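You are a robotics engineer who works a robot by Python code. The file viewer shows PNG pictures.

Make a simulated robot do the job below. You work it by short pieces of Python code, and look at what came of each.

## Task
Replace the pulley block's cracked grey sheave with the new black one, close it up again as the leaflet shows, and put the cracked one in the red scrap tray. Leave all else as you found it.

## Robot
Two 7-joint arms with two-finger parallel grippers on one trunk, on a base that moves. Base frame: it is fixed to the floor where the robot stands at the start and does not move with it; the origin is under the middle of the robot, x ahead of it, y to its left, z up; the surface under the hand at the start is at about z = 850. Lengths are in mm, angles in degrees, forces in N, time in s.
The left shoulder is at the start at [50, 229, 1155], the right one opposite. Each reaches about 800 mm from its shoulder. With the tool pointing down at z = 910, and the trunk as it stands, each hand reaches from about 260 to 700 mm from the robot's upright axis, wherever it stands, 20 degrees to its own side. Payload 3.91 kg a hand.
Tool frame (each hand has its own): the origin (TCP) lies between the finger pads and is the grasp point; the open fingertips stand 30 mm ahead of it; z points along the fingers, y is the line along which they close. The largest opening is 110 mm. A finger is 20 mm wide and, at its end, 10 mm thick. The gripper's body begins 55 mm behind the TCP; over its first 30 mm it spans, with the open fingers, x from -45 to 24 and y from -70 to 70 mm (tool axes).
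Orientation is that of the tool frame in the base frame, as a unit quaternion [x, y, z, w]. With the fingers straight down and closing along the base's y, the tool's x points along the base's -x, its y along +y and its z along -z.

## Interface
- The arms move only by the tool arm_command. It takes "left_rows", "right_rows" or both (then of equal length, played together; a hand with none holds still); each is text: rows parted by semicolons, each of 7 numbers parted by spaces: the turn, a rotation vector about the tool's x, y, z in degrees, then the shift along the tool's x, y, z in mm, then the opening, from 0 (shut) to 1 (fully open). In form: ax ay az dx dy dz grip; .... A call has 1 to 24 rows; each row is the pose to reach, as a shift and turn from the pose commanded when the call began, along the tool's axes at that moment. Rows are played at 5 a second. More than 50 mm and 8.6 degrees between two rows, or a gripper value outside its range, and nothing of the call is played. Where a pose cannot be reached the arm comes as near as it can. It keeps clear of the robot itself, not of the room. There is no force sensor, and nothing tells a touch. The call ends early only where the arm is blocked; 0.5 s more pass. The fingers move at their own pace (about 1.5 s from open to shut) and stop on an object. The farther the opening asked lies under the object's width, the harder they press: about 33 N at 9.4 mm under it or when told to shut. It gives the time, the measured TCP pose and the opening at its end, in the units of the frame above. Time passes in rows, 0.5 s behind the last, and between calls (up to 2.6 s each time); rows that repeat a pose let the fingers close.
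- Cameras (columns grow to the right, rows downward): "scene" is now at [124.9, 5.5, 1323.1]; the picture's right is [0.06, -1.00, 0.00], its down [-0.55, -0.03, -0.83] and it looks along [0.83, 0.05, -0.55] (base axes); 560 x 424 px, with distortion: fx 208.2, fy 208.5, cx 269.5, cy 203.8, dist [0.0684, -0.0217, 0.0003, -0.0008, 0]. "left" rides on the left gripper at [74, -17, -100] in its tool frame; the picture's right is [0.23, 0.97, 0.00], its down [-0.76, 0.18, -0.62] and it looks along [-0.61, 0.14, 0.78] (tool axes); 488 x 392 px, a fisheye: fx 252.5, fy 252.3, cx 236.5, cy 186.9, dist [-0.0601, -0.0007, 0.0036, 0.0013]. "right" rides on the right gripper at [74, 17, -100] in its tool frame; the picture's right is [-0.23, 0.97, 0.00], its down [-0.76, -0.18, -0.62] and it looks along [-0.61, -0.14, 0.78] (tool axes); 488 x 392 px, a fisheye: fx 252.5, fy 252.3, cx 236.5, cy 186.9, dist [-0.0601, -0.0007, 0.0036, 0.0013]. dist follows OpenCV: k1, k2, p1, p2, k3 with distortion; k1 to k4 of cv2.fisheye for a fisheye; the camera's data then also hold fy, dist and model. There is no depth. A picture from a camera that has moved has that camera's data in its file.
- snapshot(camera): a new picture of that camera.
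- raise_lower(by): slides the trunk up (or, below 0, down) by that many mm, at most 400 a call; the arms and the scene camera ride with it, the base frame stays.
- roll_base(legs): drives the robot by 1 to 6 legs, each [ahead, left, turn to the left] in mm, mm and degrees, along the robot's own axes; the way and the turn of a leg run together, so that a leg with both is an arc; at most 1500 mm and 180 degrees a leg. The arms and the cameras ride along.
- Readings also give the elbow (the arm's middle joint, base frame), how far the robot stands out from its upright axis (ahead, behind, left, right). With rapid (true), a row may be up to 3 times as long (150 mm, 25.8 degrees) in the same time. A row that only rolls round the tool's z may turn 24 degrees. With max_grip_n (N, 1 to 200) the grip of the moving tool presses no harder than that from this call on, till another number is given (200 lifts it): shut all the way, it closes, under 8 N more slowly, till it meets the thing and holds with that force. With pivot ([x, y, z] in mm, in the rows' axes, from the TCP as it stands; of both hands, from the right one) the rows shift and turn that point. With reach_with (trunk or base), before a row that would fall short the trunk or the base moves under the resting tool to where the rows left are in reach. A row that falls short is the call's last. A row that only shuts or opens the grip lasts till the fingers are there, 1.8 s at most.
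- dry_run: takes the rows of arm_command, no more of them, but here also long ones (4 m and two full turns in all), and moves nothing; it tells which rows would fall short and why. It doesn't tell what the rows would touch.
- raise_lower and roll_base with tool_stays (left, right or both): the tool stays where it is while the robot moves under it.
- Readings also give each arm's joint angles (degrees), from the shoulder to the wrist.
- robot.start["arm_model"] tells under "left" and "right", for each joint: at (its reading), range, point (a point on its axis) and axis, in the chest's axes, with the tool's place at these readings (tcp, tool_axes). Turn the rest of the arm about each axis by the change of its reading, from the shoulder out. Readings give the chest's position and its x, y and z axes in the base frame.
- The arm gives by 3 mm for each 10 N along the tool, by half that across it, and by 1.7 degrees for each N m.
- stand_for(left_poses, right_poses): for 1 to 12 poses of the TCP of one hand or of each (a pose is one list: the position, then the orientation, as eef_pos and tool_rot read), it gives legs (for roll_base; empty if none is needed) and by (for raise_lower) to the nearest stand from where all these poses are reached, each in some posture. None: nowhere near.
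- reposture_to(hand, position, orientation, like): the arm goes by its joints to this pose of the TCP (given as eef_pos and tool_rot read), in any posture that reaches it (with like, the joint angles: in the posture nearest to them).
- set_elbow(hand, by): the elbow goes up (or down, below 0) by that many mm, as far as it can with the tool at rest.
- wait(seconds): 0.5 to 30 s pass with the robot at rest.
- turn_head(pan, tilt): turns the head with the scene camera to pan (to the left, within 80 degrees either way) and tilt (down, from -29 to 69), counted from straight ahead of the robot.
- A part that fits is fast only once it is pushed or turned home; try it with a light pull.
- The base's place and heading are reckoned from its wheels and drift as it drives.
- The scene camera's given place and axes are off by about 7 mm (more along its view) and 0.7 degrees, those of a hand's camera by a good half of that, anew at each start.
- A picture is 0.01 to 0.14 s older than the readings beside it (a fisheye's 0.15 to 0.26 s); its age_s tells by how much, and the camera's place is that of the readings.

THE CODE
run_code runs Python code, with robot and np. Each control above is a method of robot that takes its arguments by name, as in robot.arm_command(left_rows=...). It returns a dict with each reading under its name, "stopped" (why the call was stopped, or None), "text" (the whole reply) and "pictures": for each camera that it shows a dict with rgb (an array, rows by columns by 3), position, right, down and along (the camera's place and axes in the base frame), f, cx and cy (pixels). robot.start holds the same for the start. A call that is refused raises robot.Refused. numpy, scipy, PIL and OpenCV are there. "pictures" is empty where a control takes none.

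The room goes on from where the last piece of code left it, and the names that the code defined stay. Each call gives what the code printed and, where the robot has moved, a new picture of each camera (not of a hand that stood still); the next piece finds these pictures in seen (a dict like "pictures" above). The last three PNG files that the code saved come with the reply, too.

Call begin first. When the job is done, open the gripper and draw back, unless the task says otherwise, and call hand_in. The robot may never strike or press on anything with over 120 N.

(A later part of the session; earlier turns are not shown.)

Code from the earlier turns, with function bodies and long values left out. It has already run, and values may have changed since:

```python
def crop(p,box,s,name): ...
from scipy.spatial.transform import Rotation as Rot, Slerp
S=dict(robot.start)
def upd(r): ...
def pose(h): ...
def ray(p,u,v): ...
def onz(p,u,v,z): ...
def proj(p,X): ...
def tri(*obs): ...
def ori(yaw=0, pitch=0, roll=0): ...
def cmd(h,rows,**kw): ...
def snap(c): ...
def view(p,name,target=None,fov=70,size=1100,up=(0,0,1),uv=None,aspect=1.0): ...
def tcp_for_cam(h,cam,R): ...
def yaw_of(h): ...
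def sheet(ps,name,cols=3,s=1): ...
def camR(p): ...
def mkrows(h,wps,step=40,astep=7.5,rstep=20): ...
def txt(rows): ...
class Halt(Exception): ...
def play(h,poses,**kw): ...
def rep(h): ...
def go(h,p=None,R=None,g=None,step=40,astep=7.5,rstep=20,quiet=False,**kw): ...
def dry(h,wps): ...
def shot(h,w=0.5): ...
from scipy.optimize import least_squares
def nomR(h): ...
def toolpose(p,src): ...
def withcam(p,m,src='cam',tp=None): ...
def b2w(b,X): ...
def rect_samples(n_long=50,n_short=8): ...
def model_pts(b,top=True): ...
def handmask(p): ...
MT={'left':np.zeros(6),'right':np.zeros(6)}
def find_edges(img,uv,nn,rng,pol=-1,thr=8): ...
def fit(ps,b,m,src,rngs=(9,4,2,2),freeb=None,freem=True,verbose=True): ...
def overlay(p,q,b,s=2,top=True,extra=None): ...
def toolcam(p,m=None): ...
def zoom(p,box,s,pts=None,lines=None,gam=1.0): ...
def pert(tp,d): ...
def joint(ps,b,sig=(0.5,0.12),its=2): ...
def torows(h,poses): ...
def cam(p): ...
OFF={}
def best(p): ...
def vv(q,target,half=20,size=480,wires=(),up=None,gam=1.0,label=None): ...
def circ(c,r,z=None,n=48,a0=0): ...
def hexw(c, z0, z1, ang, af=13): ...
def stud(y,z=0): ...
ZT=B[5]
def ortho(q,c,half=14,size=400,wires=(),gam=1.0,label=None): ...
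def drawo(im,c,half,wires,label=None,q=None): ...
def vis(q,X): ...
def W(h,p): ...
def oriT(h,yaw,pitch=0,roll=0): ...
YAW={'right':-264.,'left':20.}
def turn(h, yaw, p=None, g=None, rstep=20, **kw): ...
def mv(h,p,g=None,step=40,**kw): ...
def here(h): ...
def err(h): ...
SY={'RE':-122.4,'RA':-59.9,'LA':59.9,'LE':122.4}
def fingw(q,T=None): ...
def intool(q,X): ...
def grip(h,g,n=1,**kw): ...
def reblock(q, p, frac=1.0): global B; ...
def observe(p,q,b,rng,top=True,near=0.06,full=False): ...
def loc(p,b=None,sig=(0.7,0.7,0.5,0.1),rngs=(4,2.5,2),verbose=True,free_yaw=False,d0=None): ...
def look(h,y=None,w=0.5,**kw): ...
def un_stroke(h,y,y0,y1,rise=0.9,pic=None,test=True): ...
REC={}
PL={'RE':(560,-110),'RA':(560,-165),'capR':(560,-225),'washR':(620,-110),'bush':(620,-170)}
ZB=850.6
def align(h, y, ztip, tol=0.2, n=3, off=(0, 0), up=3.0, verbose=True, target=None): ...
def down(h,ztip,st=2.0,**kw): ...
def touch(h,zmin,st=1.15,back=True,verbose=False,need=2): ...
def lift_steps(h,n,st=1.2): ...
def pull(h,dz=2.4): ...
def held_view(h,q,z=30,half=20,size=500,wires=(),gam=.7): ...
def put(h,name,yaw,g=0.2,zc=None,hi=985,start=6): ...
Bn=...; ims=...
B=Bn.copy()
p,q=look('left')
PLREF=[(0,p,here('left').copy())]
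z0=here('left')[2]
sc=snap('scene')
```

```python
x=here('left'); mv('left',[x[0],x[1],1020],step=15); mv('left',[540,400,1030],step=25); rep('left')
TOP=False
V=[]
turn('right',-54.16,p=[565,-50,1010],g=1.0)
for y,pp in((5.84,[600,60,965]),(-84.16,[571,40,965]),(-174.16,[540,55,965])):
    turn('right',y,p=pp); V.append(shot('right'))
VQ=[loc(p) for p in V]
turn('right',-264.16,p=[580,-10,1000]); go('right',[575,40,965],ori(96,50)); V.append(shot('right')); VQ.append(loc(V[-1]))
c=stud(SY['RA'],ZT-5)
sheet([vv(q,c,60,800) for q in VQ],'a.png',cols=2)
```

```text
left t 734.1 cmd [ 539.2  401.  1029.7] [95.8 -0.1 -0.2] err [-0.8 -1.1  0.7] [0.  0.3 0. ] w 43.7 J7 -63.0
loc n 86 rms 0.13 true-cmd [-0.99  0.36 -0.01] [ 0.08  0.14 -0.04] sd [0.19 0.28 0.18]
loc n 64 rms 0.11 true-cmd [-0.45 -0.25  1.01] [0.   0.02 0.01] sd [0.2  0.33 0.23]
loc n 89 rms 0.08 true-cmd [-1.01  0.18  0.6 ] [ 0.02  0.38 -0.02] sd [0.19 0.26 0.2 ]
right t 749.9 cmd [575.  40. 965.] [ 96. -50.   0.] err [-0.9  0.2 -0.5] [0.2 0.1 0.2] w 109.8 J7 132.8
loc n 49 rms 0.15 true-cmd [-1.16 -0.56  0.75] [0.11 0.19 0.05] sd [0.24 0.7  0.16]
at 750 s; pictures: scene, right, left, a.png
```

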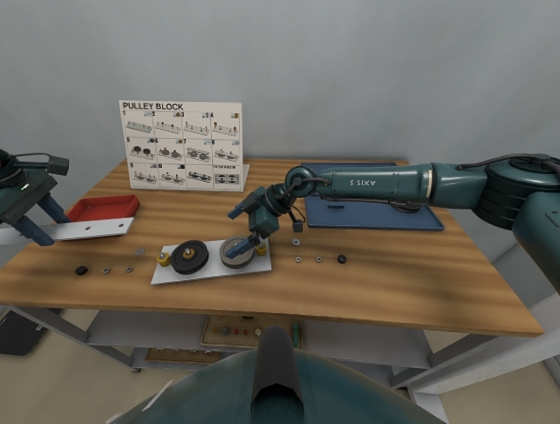

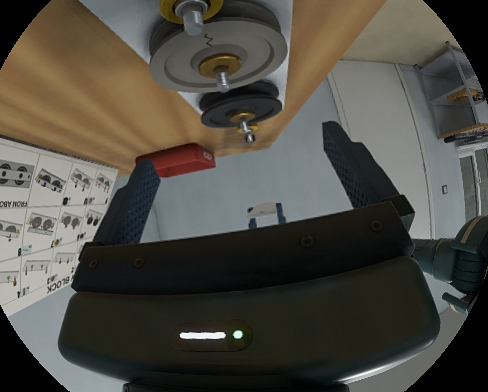

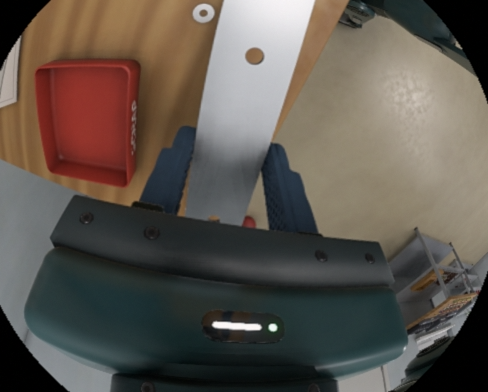

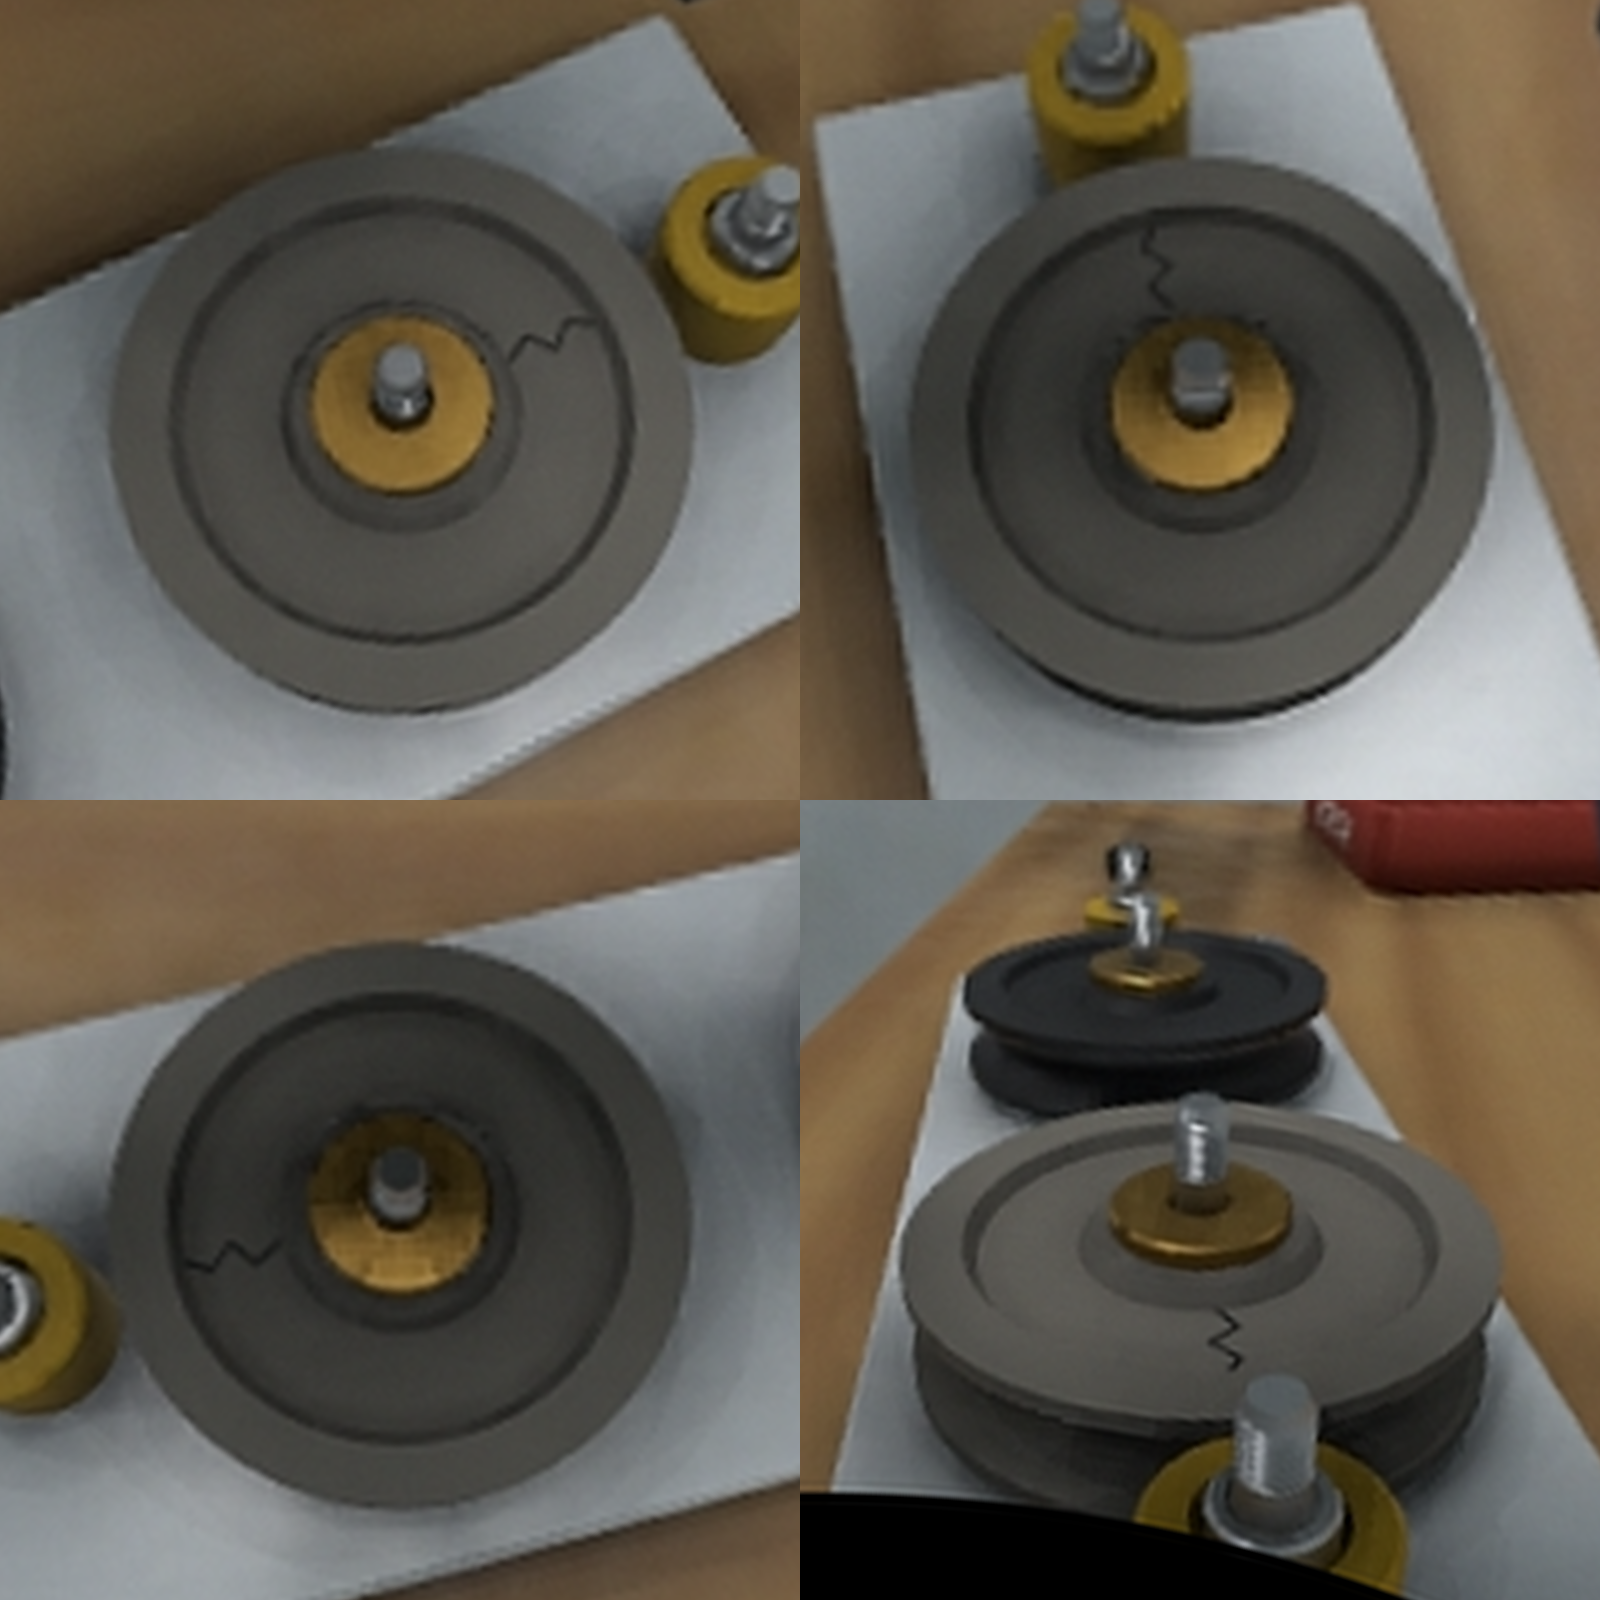

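```python
def chan(q,ch):
    a=q['rgb'].astype(float)
    return {'b':a[...,2],'r':a[...,0],'l':a.mean(2),'rb':a[...,0]-a[...,2]}[ch]
def circ_obs(q,c,r,ch,pol,rng,far=None,thr=3,n=72,usemask=True):
    a=np.linspace(0,2*np.pi,n,endpoint=False); N=np.c_[np.cos(a),np.sin(a),0*a]; X=np.array(c)+r*N
    uv=proj(q,X); tt=proj(q,X+0.1*np.cross(N,[0,0,1]))-uv; tt/=np.linalg.norm(tt,axis=1)[:,None]
    nn=np.c_[-tt[:,1],tt[:,0]]; nn*=np.sign(((proj(q,X+0.3*N)-uv)*nn).sum(1))[:,None]
    ok=(uv[:,0]>3)&(uv[:,0]<484)&(uv[:,1]>3)&(uv[:,1]<388)
    if usemask:
        if 'mask' not in q: q['mask']=handmask(q)
        ok[ok]=q['mask'][uv[ok,1].astype(int),uv[ok,0].astype(int)]==0
    Dv=q['position']-X
    if far is not None: ok&=(Dv*N).sum(1)/Dv[:,2]<far
    e,good,st=find_edges(chan(q,ch),uv,nn,rng,pol,thr); ok&=good
    return N[ok],e[ok],nn[ok]
def fitcirc(qs,c,r,ch,pol,free=(0,1,2,3),rngs=(4,2.5,1.5),verbose=True,**kw):
    x=np.r_[c,r].astype(float); free=list(free)
    for rng in rngs:
        obs=[circ_obs(q,x[:3],x[3],ch,pol,rng,**kw) for q in qs]
        def res(v):
            y=x.copy(); y[free]=v
            return np.concatenate([((proj(q,y[:3]+y[3]*N)-e)*n_).sum(1) for q,(N,e,n_) in zip(qs,obs) if len(N)])
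        s=least_squares(res,x[free],loss='cauchy',f_scale=0.3); x[free]=s.x
    if verbose: print('circle',x,'n',len(s.fun),'rms %.2f'%(np.median(np.abs(s.fun))*1.48))
    return x
def w2b(X): return Rot.from_euler('z',-B[2],degrees=True).apply(np.array(X[:3])-[B[0],B[1],ZT])
fl=fitcirc(VQ,stud(SY['RA'],ZT-5),14,'rb',-1,far=0.1); print(w2b(fl))
sh=fitcirc(VQ,stud(SY['RA'],ZT-8),45,'b',1,far=0.1); print(w2b(sh))
shL=fitcirc(VQ,stud(SY['LA'],ZT-8),45,'b',1,far=0.1); print(w2b(shL))
c=stud(SY['RA'],0)
wires=[circ(fl,fl[3]),circ(fl,fl[3],fl[2]-3),circ(sh,sh[3]),circ(sh,sh[3],sh[2]-23),circ(c,3,ZT+12),circ(stud(SY['RE'],0),3,ZT+10),circ(stud(SY['RE'],0),7,ZT-5)]
sheet([vv(VQ[3],stud(SY['RA'],ZT-12),60,1000,wires=wires),vv(VQ[1],stud(-75,ZT-12),60,1000,wires=wires)],'a.png',cols=2)
```

```text
circle [571.04  51.35 891.72  13.52] n 182 rms 0.13
[ -0.09 -60.03  -5.42]
circle [571.09  51.4  887.78  44.77] n 191 rms 0.17
[ -0.04 -59.99  -9.36]
circle [558.92 170.53 887.43  44.93] n 130 rms 0.16
[-0.02 59.76 -9.71]
at 750 s; pictures: a.png
```

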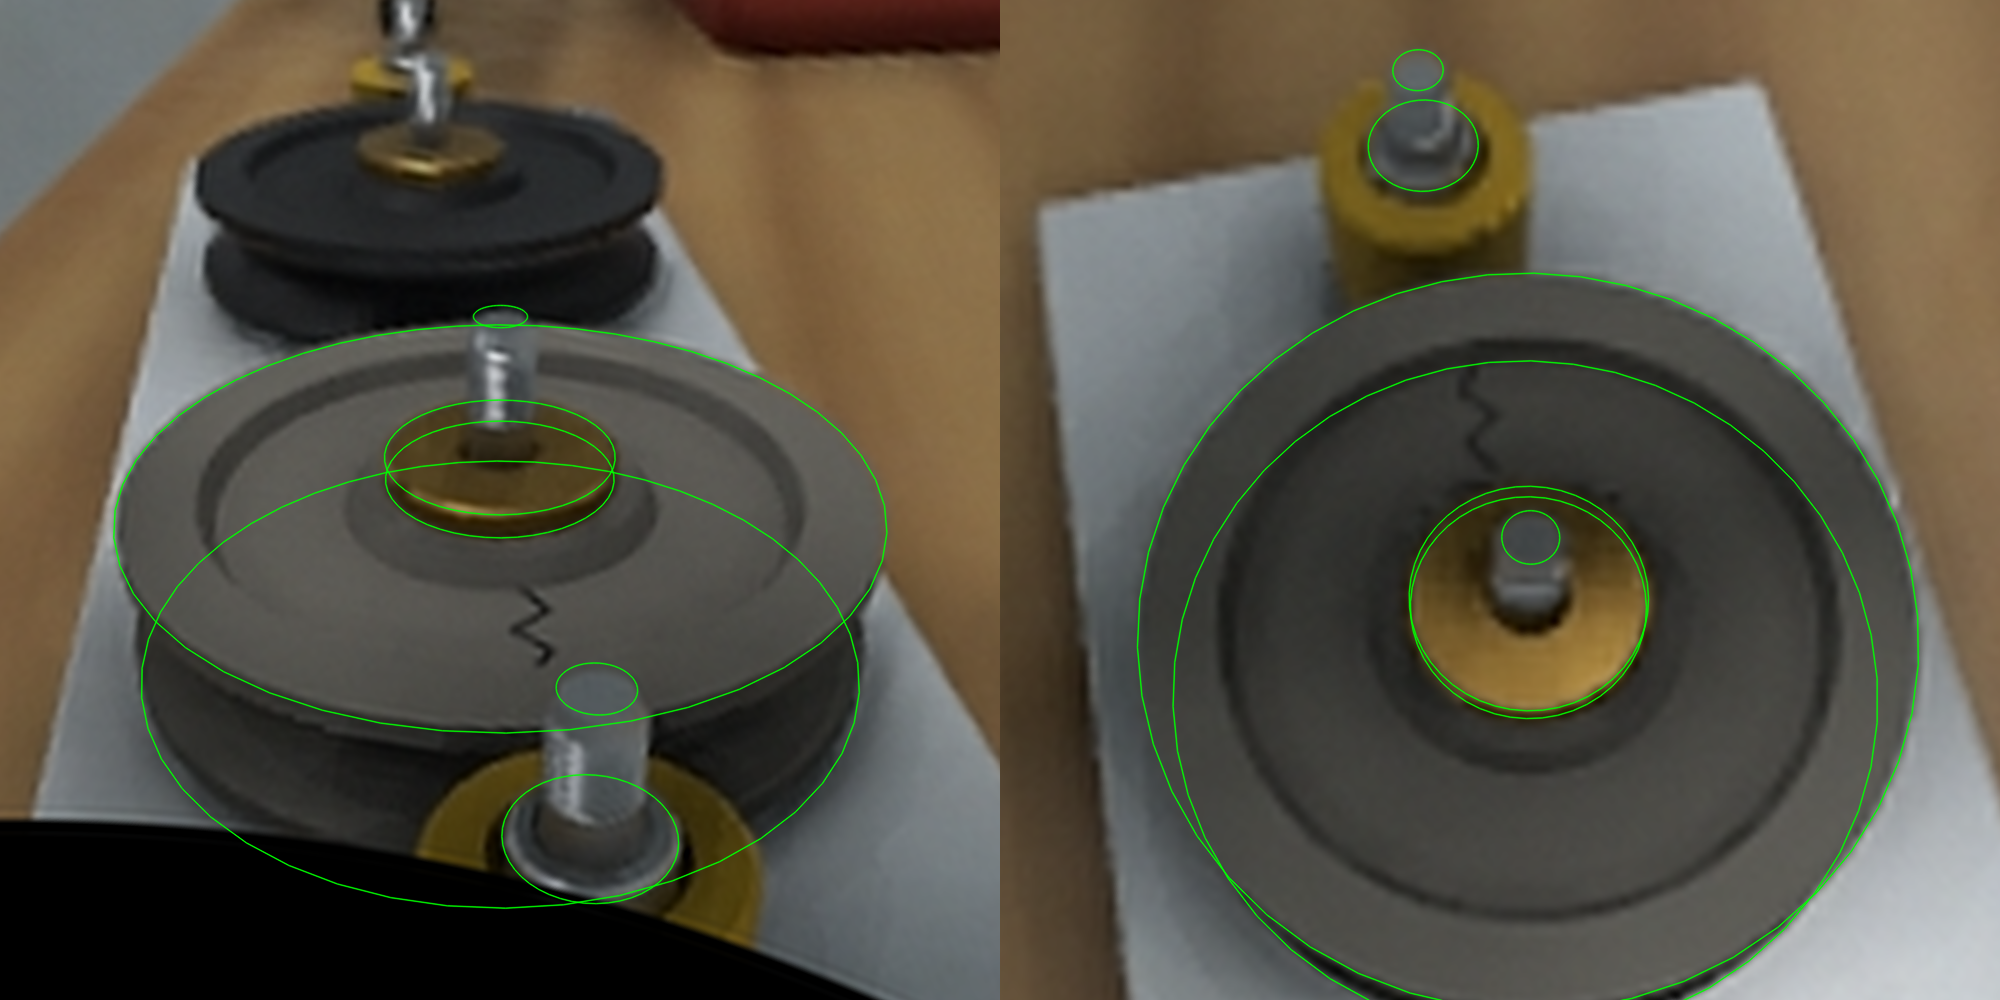

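```python
CIRC=[((0,59.8,887.5),44.9,'b',1),((0,-60,887.7),44.8,'b',1)]
def loc(p,b=None,sig=(0.7,0.7,0.5,0.1),rngs=(4,2.5,2),verbose=True,free_yaw=False,d0=None):
    b=B if b is None else b
    tp=best(p); d=np.zeros(6) if d0 is None else np.array(d0,float); Wt=1/np.array([sig[0],sig[1],sig[2],sig[3],sig[3],3 if free_yaw else sig[3]*1.5])
    sd=None
    for rng in rngs:
        q0=withcam(p,MT[p['h']],tp=pert(tp,d))
        i,e,n_,sw,ids,r0,N=observe(p,q0,b,rng,TOP,near=9,full=True); X=model_pts(b,TOP)[0][i]; q0['mask']=p['mask']
        for c,r,ch,pol in CIRC:
            cw=b2w(b,c)[0]; N,e2,n2=circ_obs(q0,cw,r,ch,pol,rng,far=0.08,thr=7); X2=cw+r*N
            if TOP and len(N):
                Dv=q0['position']-X2; A=Rot.from_euler('z',-b[2],degrees=True).apply(X2+Dv*((ZT-2-X2[:,2])/Dv[:,2])[:,None]-[b[0],b[1],0]); k=np.abs(A[:,0])>27
                X2,e2,n2=X2[k],e2[k],n2[k]
            X=np.r_[X,X2];e=np.r_[e,e2];n_=np.r_[n_,n2];sw=np.r_[sw,np.zeros(len(X2))]
        nX=len(X)
        if nX<8: print('few edges'); break
        wt=np.where(sw<.5,1,np.where(sw<1.5,.5,.3)); bias=np.where((sw>=.5)&(sw<1.5),.15,0)
        def raw(x): return ((e-proj(withcam(p,MT[p['h']],tp=pert(tp,x)),X))*n_).sum(1)
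        for k in range(4):
            r0=raw(d); bs=np.where((sw>=1.5)&(np.abs(r0-sw)<np.abs(r0)),sw,bias)
            def res(x): return np.r_[(raw(x)-bs)*wt/0.5,x*Wt]
            r=res(d); J=np.array([(res(d+1e-4*np.eye(6)[j])-r)/1e-4 for j in range(6)]).T
            w=np.ones(len(r)); w[:nX]=1/np.sqrt(1+((r0-bs)/0.4)**2); Jw=J*w[:,None]
            d=d-np.linalg.lstsq(Jw,r*w,rcond=None)[0]
        sd=np.sqrt(np.diag(np.linalg.inv(Jw.T@Jw)))
    T,R=pert(tp,d); q=withcam(p,MT[p['h']],tp=(T,R)); q['T']=(T,R); q['sd']=sd
    Tc,Rc=pert(p['C'],OFF[p['h']]); q['e']=T-Tc; q['er']=(R*Rc.inv()).as_rotvec(degrees=True)
    if sd is not None:
        q['rms']=np.median(np.abs(raw(d)-bs))*1.48
        if verbose: print('loc n',nX,'rms %.2f'%q['rms'],'true-cmd',q['e'],q['er'],'sd',sd[:3])
    return q
go('right',[575,20,1000],ori(96,0),quiet=True)
turn('right',-114.16,p=stud(SY['RA'],985)+[0.9,0,0],g=0.33); down('right',ZT+4,6)
p,q=align('right','RA',ZT+4)
down('right',888.2); p,q=look('right','RA'); print('tip z',(q['T'][0][2]-30).round(2))
ims=[held_view('right',q,half=25)]
print(grip('right',0,max_grip_n=20),grip('right',0)); p,q=look('right','RA'); ims+=[held_view('right',q,half=25)]
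REC['bush_on']=(here('right').copy(),YAW['right'],p,q)
mv('right',here('right')+[0,0,6],step=1.3); p,q=look('right','RA'); ims+=[held_view('right',q,half=25)]; print(S['right_grip_width'])
sheet(ims,'a.png',cols=3)
```

```text
align e [0.53 1.33] tipz 4.36 rms 0.16 sd [0.12 0.12 0.13] yaw err -0.02
  align e [-0.38 -0.64] tipz 4.72 rms 0.16 sd [0.12 0.13 0.13] yaw err -0.03
  align e [0.29 0.09] tipz 5.14 rms 0.15 sd [0.12 0.13 0.13] yaw err -0.02
loc n 100 rms 0.14 true-cmd [-1.28 -0.39  0.08] [-0.14  0.07 -0.03] sd [0.1  0.11 0.12]
   stud in tool [-0.12  0.33 21.14]
tip z 888.28
25.1 25.1
loc n 101 rms 0.16 true-cmd [-1.32 -0.93  0.25] [-0.1   0.11 -0.13] sd [0.1  0.11 0.12]
   stud in tool [ 0.38  0.17 21.31]
loc n 106 rms 0.16 true-cmd [-1.28 -0.95  0.64] [-0.09  0.12 -0.12] sd [0.11 0.11 0.13]
   stud in tool [ 0.39  0.13 27.7 ]
25.1
at 768 s; pictures: scene, right, a.png
```

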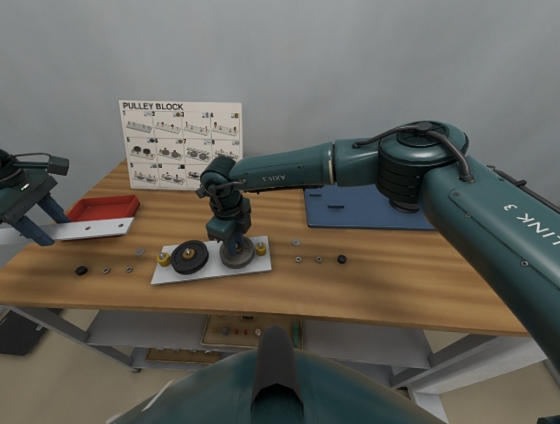

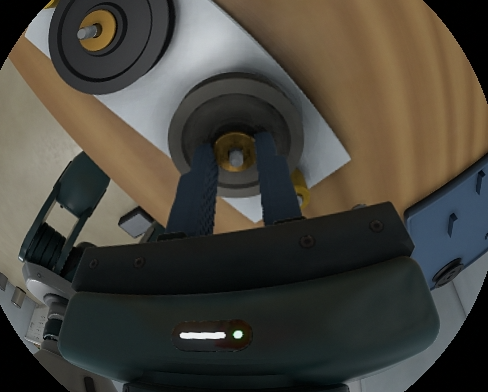

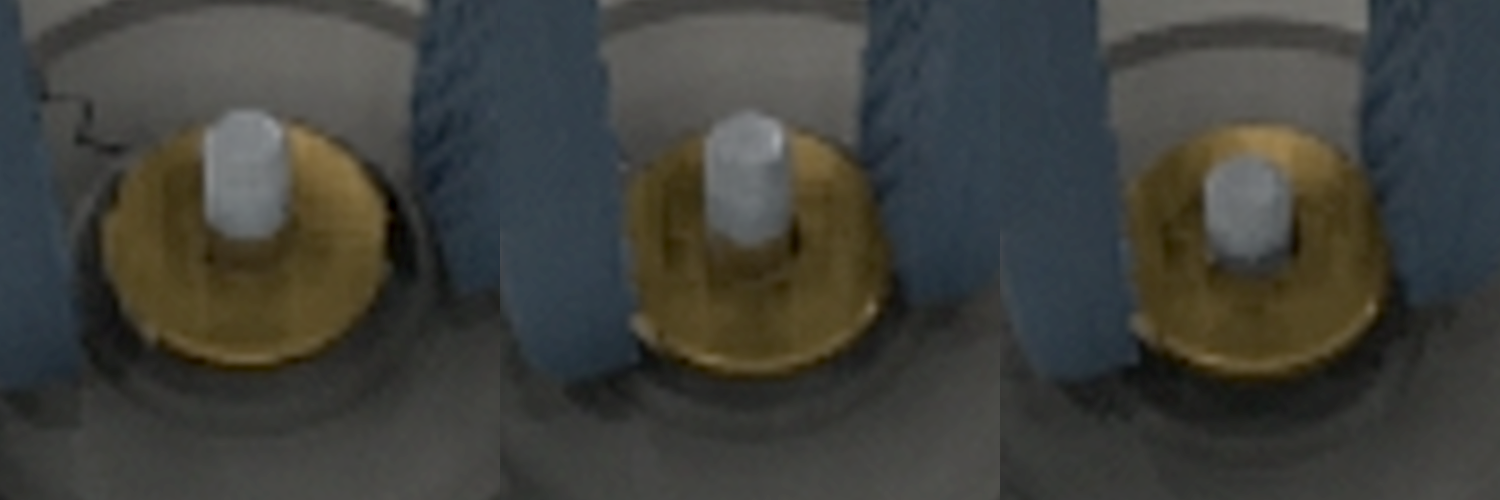

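```python
mv('right',here('right')+[0,0,32],step=1.5); p,q=look('right','RA'); ims=[held_view('right',q,half=30)]; print(S['right_grip_width'])
BUSHQ=q
mv('right',here('right')+[0,0,25],step=10)
def put(h,name,yaw,g=0.2,zc=None,hi=985,start=6,half=20):
    turn(h,yaw); x=here(h); mv(h,[x[0],x[1],max(hi,x[2])]); mv(h,[*PL[name],hi]); down(h,ZB+start+14,25); down(h,ZB+start,4)
    z=touch(h,ZB-4); print(name,'touch at',None if z is None else round(z-ZB,2))
    if z is None: raise Halt()
    pa=shot(h); grip(h,g); REC[name]=(here(h).copy(),YAW[h]); pb=shot(h)
    down(h,z+14,4); pc=shot(h); REC[name+'_pics']=(pa,pb,pc)
    down(h,hi-30)
    return [held_view(h,cam(pa),half=half),held_view(h,cam(pb),half=half),vv(cam(pc),[*PL[name],z+3],half,500,gam=.7)]
ims+=put('right','bush',-114.16,g=0.33,start=18,half=25)
sheet(ims,'a.png',cols=4)
```

```text
loc n 125 rms 0.17 true-cmd [-1.26 -1.19  0.62] [-0.06  0.12 -0.13] sd [0.16 0.16 0.15]
   stud in tool [ 0.65  0.07 59.68]
25.1
bush touch at 8.8
at 796 s; pictures: scene, right, a.png
```

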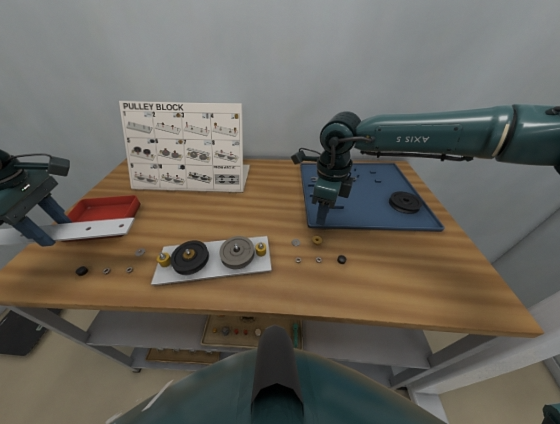

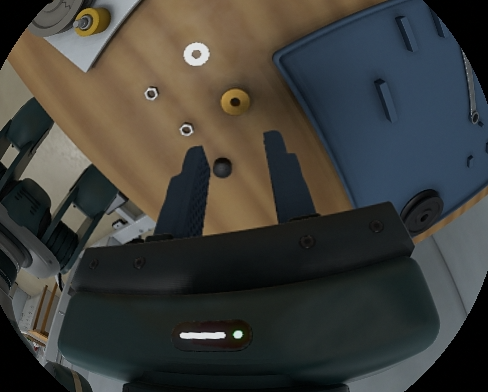

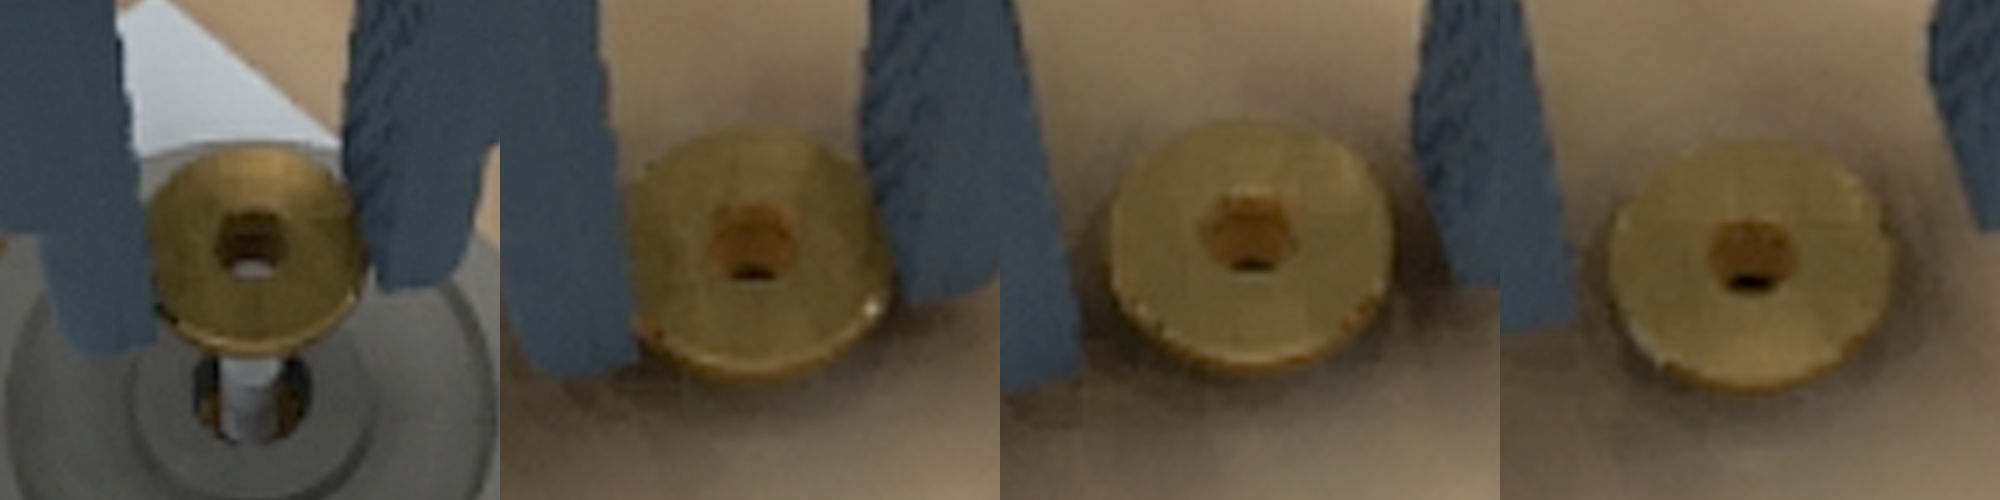

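```python
grip('right',1.0,max_grip_n=200)
turn('right',-84.16,p=stud(SY['RA'],985)+[1.2,0.7,0]); down('right',ZT+2,6)
p,q=align('right','RA',ZT+2)
down('right',866.5,4); p,q=look('right','RA'); ims=[held_view('right',q,z=15,half=60,size=650)]
print(grip('right',0),grip('right',0)); p,q=look('right','RA'); ims+=[held_view('right',q,z=15,half=60,size=650)]
REC['sheave_on']=(here('right').copy(),YAW['right'],p,q)
CIRC=CIRC[:1]
mv('right',here('right')+[0,0,15],step=1.5); p,q=look('right','RA'); ims+=[held_view('right',q,z=15,half=60,size=650)]; print(S['right_grip_width'])
sheet(ims,'a.png',cols=3)
```

```text
align e [0.08 0.03] tipz 3.24 rms 0.16 sd [0.12 0.1  0.12] yaw err -0.30
loc n 85 rms 0.15 true-cmd [-0.73 -0.55  1.31] [ 0.21  0.13 -0.32] sd [0.09 0.08 0.11]
   stud in tool [-0.11 -0.48  0.67]
89.4 89.4
loc n 69 rms 0.20 true-cmd [-1.12 -0.36  1.16] [ 0.17  0.   -0.11] sd [0.11 0.08 0.12]
   stud in tool [-0.33 -0.11  0.51]
loc n 56 rms 0.15 true-cmd [-0.81 -0.02  1.19] [ 0.12  0.15 -0.07] sd [0.15 0.09 0.19]
   stud in tool [-0.67 -0.42 15.55]
89.4
at 809 s; pictures: scene, right, a.png
```

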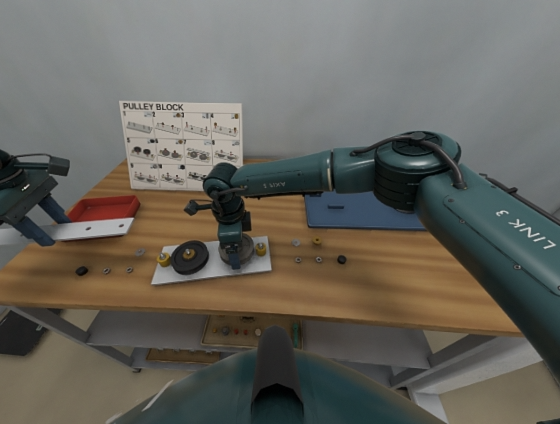

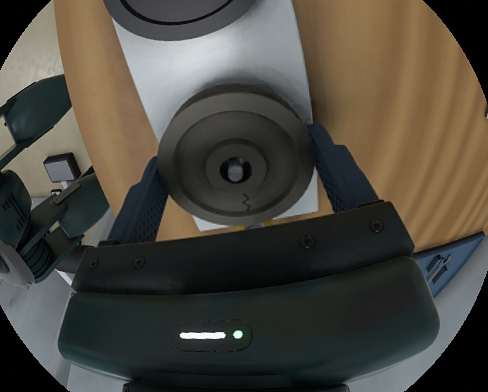

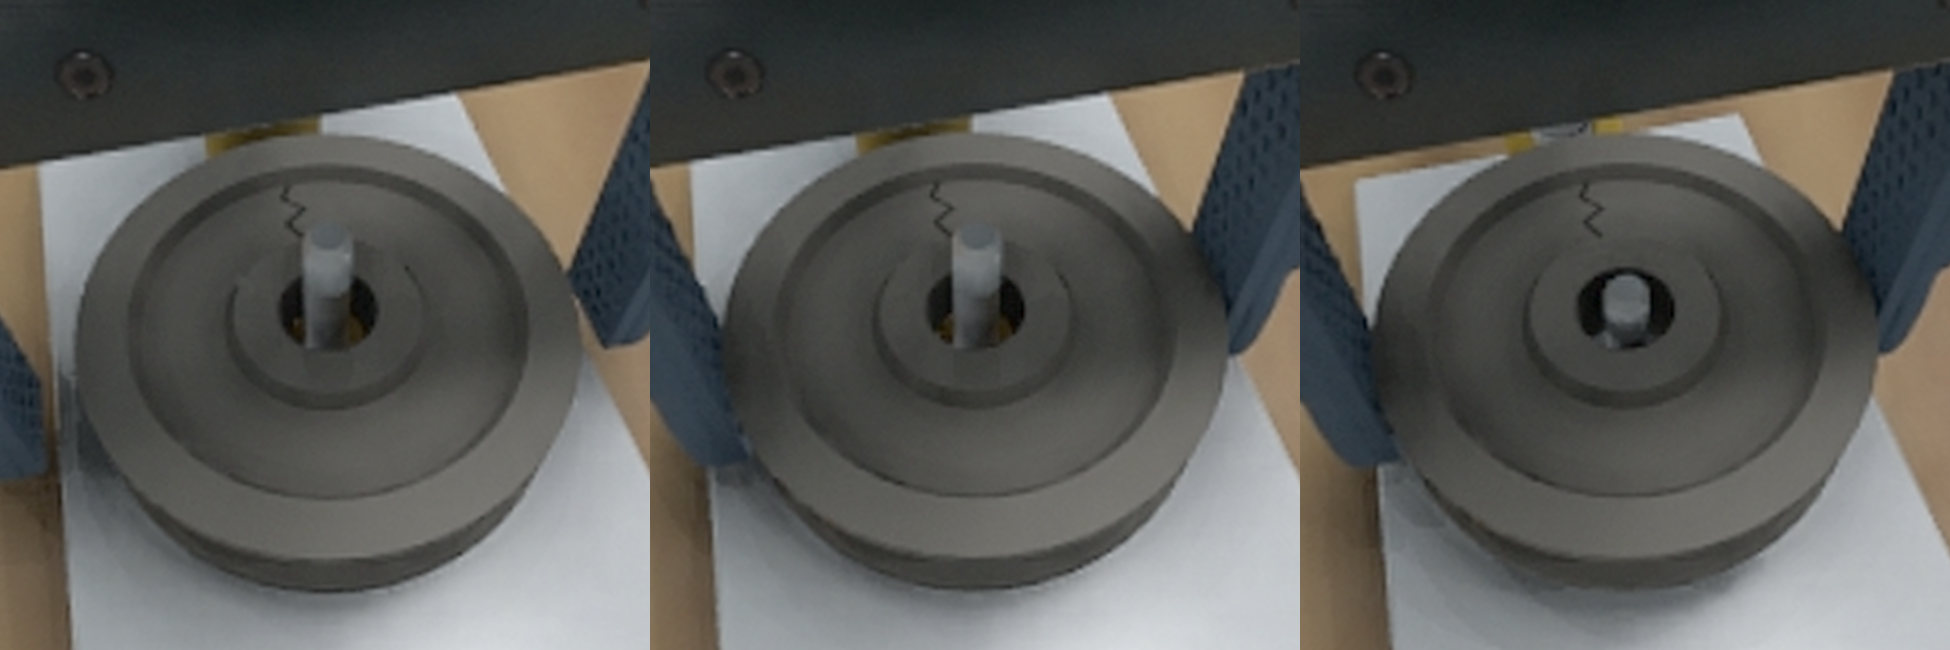

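```python
mv('right',here('right')+[0,0,38],step=2); p,q=look('right','RA'); ims=[held_view('right',q,z=15,half=70,size=500)]
mv('right',here('right')+[0,0,35],step=10)
PL['old']=(700,-40)
dry('right',[(W('right',[700,-40,985]),oriT('right',5.84)),(W('right',[700,-40,882]),None)])
sheet(ims,'a.png',cols=1)
```

```text
loc n 59 rms 0.12 true-cmd [-1.01 -0.22  1.97] [ 0.12  0.15 -0.08] sd [0.2  0.14 0.25]
   stud in tool [-0.59 -0.11 54.32]
every row is in reach
at 815 s; pictures: scene, right, a.png
```

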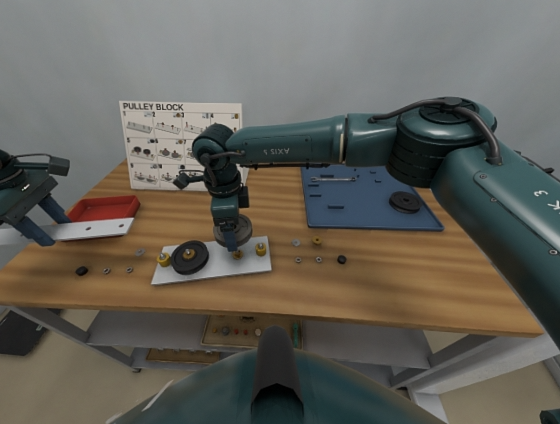

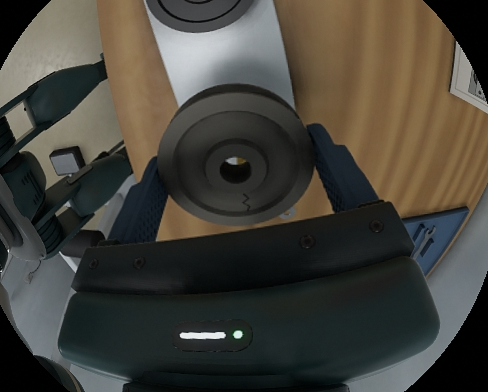

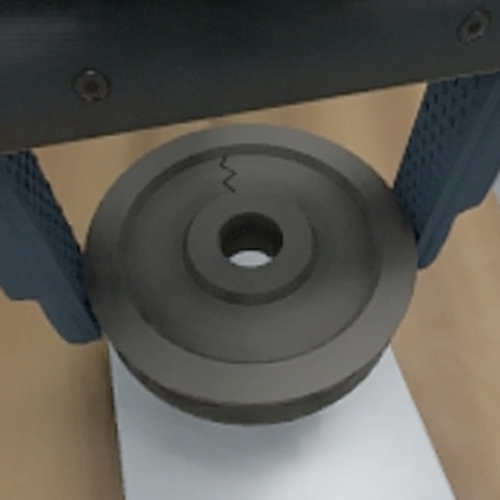

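```python
OLDQ=q
ims=put('right','old',5.84,g=1.0,start=8,half=70,hi=990)
mv('right',[620,-250,1000]); rep('right')
print(S['chest position'],S['robot x, y, heading'])
p=shot('right'); sc=snap('scene')
print(onz(sc,405,199,875))
for y in(-20,-60,-110):
    print(y); dry('right',[(W('right',[700,-400,990]),oriT('right',y)),(W('right',[776,-479,960]),None),(W('right',[776,-479,888]),None)])
sheet(ims,'a.png',cols=3)
```

```text
old touch at None
Traceback (most recent call last):
  File "code64", line 3, in <module>
    ims=put('right','old',5.84,g=1.0,start=8,half=70,hi=990)
  File "code61", line 8, in put
    if z is None: raise Halt()
                  ^^^^^^^^^^^^
Halt
at 826 s; pictures: scene, right
```

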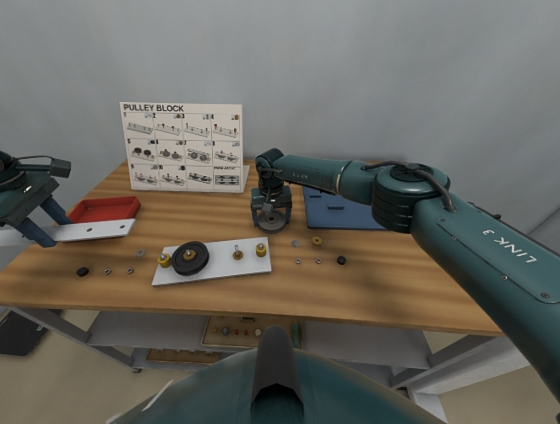

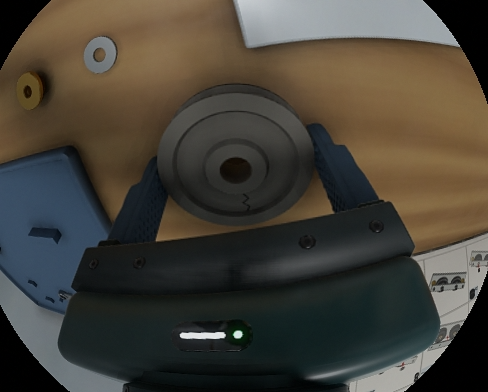

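```python
print(here('right'),pose('right')[0],err('right'),S['chest position'])
z=touch('right',ZB-6.5,verbose=True,back=False); print(z,pose('right')[0])
```

```text
[700.  -40.  877.1] [700.2 -39.3 880.2] [0.2 0.7 3.1] [129.8, -41.2, 1183.3]
846.0 [-0.5  0.1  0. ]
844.8 [-0.1  0.  -0.1]
None [699.6 -39.2 880.1]
at 827 s; pictures: scene
```

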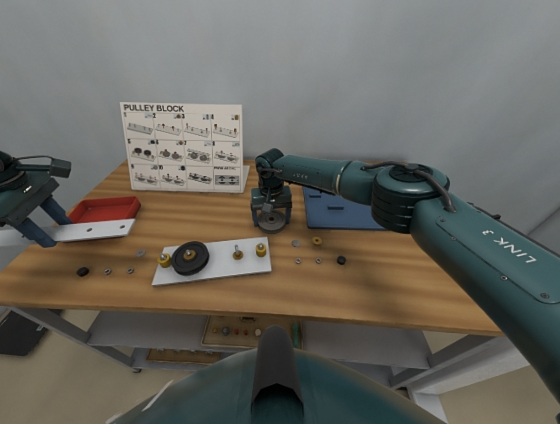

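```python
down('right',849.8); grip('right',1.0); REC['old']=(here('right').copy(),YAW['right'])
down('right',880,4); down('right',960)
mv('right',[620,-250,1000]); rep('right')
print(S['chest position'],S['robot x, y, heading'])
sc=snap('scene')
print(onz(sc,405,199,875))
for y in(-20,-60,-110):
    print(y); dry('right',[(W('right',[700,-400,990]),oriT('right',y)),(W('right',[776,-479,960]),None),(W('right',[776,-479,888]),None)])
```

```text
right t 840.8 cmd [ 619.7 -251.2 1000.9] [ 5.7  0.1 -0.1] err [0.1 1.7 1.4] [ 0.  -0.1  0.2] w 109.9 J7 -134.9
[129.8, -40.4, 1185.0] [133.7, -41.7, -0.4]
[ 787.43 -495.95  875.  ]
-20
right hand would fall short: row 2, 3 (row 2: joint 7 at its end (1 is at the shoulder); short by 25.0 mm and 0.0 degrees; no clear posture reaches the last pose from here; it does with the base 100.0 mm ahead and 0.0 to the left; it does with the tool turned by [-10.0, -28.0, 0.0] degrees about the base axes; with reach_with the robot looks for a place from which the rows are in reach)
-60
right hand would fall short: row 3, 4 (row 3: the arm is stretched; short by 25.0 mm and 0.0 degrees; no clear posture reaches the last pose from here; it does with the base 100.0 mm ahead and 0.0 to the left; it does with the tool turned by [-8.0, -29.0, 0.0] degrees about the base axes; with reach_with the robot looks for a place from which the rows are in reach)
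-110
right hand would fall short: row 4, 5 (row 4: the arm is stretched; short by 24.0 mm and 0.0 degrees; no clear posture reaches the last pose from here; it does with the base 100.0 mm ahead and 0.0 to the left; it does with the tool turned by [-10.0, -28.0, 0.0] degrees about the base axes; with reach_with the robot looks for a place from which the rows are in reach)
at 841 s; pictures: scene, right
```

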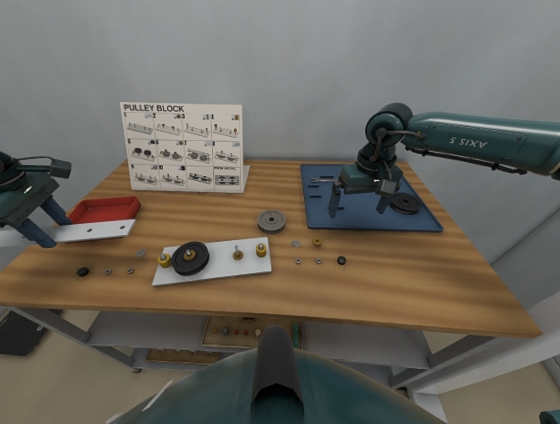

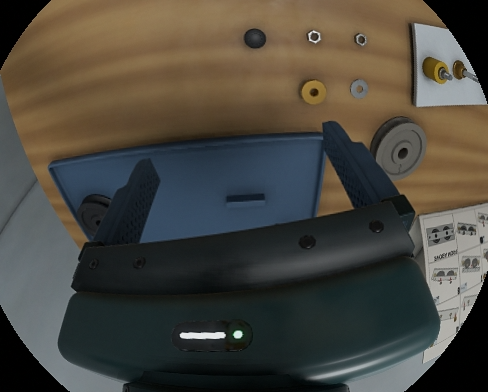

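```python
for y,pt in((-20,15),(-25,18),(-200,-15)):
    print(y,pt); dry('right',[(W('right',[680,-380,1000]),oriT('right',y/2,pt/2)),(W('right',[720,-440,990]),oriT('right',y,pt)),(W('right',[778,-482,940]),None),(W('right',[778,-482,888]),None)])
go('right',W('right',[740,-460,985]),oriT('right',-25,18)); NV=[shot('right')]
go('right',W('right',[690,-430,960]),oriT('right',-25,18)); NV+=[shot('right')]
go('right',W('right',[770,-450,960]),oriT('right',-25,18)); NV+=[shot('right')]
NQ=[cam(p) for p in NV]
sheet([vv(q,[778,-482,870],100,650,gam=.7) for q in NQ],'a.png')
```

```text
-20 15
every row is in reach
-25 18
every row is in reach
-200 -15
every row is in reach
right t 842.7 cmd [ 739.7 -461.2  985.9] [-25.1 -18.   -0.2] err [2.3 0.6 0.8] [ 0.6 -0.1 -0.1] w 109.9 J7 -137.2
right t 844.0 cmd [ 689.7 -431.2  960.9] [-25.1 -18.   -0.2] err [0.8 1.3 0.5] [ 0.5 -0.3  0. ] w 109.9 J7 -124.2
right t 845.5 cmd [ 769.7 -451.2  960.9] [-25.1 -18.   -0.2] err [-0.8  1.9  0.4] [ 0.4 -0.1 -0.1] w 109.9 J7 -140.4
at 846 s; pictures: scene, right, a.png
```

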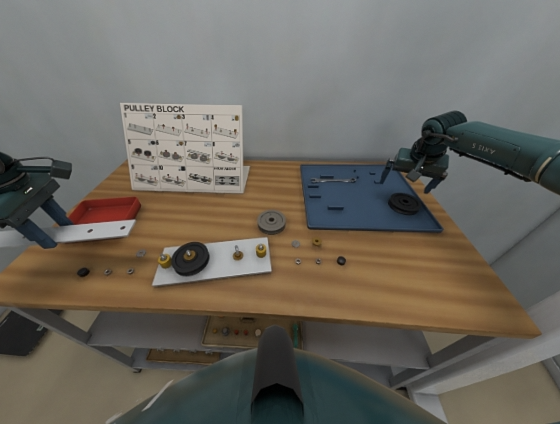

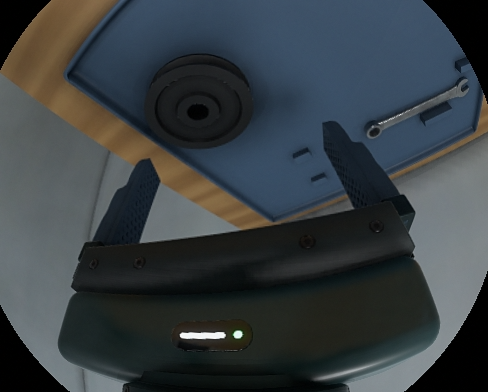

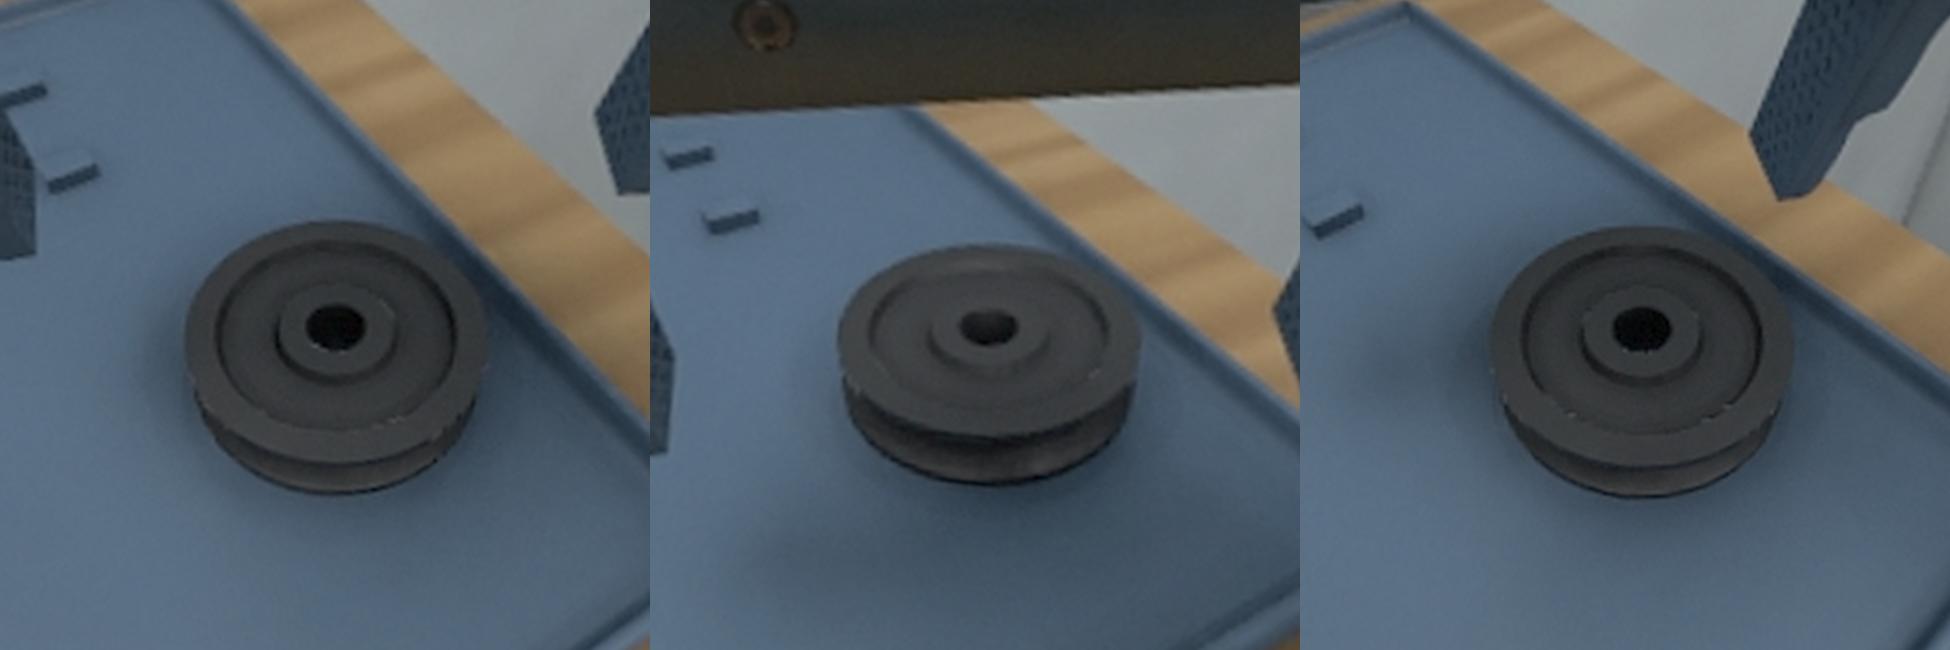

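```python
c0,_=tri((NQ[2],198,112),(NQ[0],*proj(NQ[0],[778,-485,872])[0]))
c0=onz(NQ[2],198,112,875); print(c0)
ns=fitcirc(NQ,c0,44.8,'b',1,far=0.0,free=(0,1,2),rngs=(6,4,2,1.5))
ns2=fitcirc(NQ,ns[:3],8.2,'l',1,free=(0,1,2,3),rngs=(3,2,1.5))
Rg=oriT('right',-25,18)
def fingers_at(T,R,w):
    out=[]
    for s in(-1,1):
        out.append((T+R.apply([[10,s*w/2,30],[10,s*(w/2+10),30],[-10,s*(w/2+10),30],[-10,s*w/2,30],[10,s*w/2,30]]),(255,0,0)))
    return out
mid=np.array([ns[0],ns[1],ns[2]-11]); Tg=mid-Rg.apply([0,0,22.5]); print(Tg, (Tg+Rg.apply([[10,0,30],[-10,0,30]])))
sheet([ortho(q,[ns[0],ns[1],ns[2]-19],100,800,wires=[circ(ns,44.8),circ(ns,44.8,ns[2]-22)]+fingers_at(Tg,Rg,106),gam=.7) for q in (NQ[0],NQ[2])],'a.png',cols=2)
```

```text
[ 771.25 -481.64  875.  ]
circle [ 770.79 -481.84  874.76   44.8 ] n 81 rms 0.35
circle [ 771.9  -482.9   873.07    8.8 ] n 182 rms 0.20
[ 764.53 -478.83  885.16] [[ 764.26 -478.81  853.54]
 [ 781.49 -486.87  859.71]]
at 846 s; pictures: a.png
```

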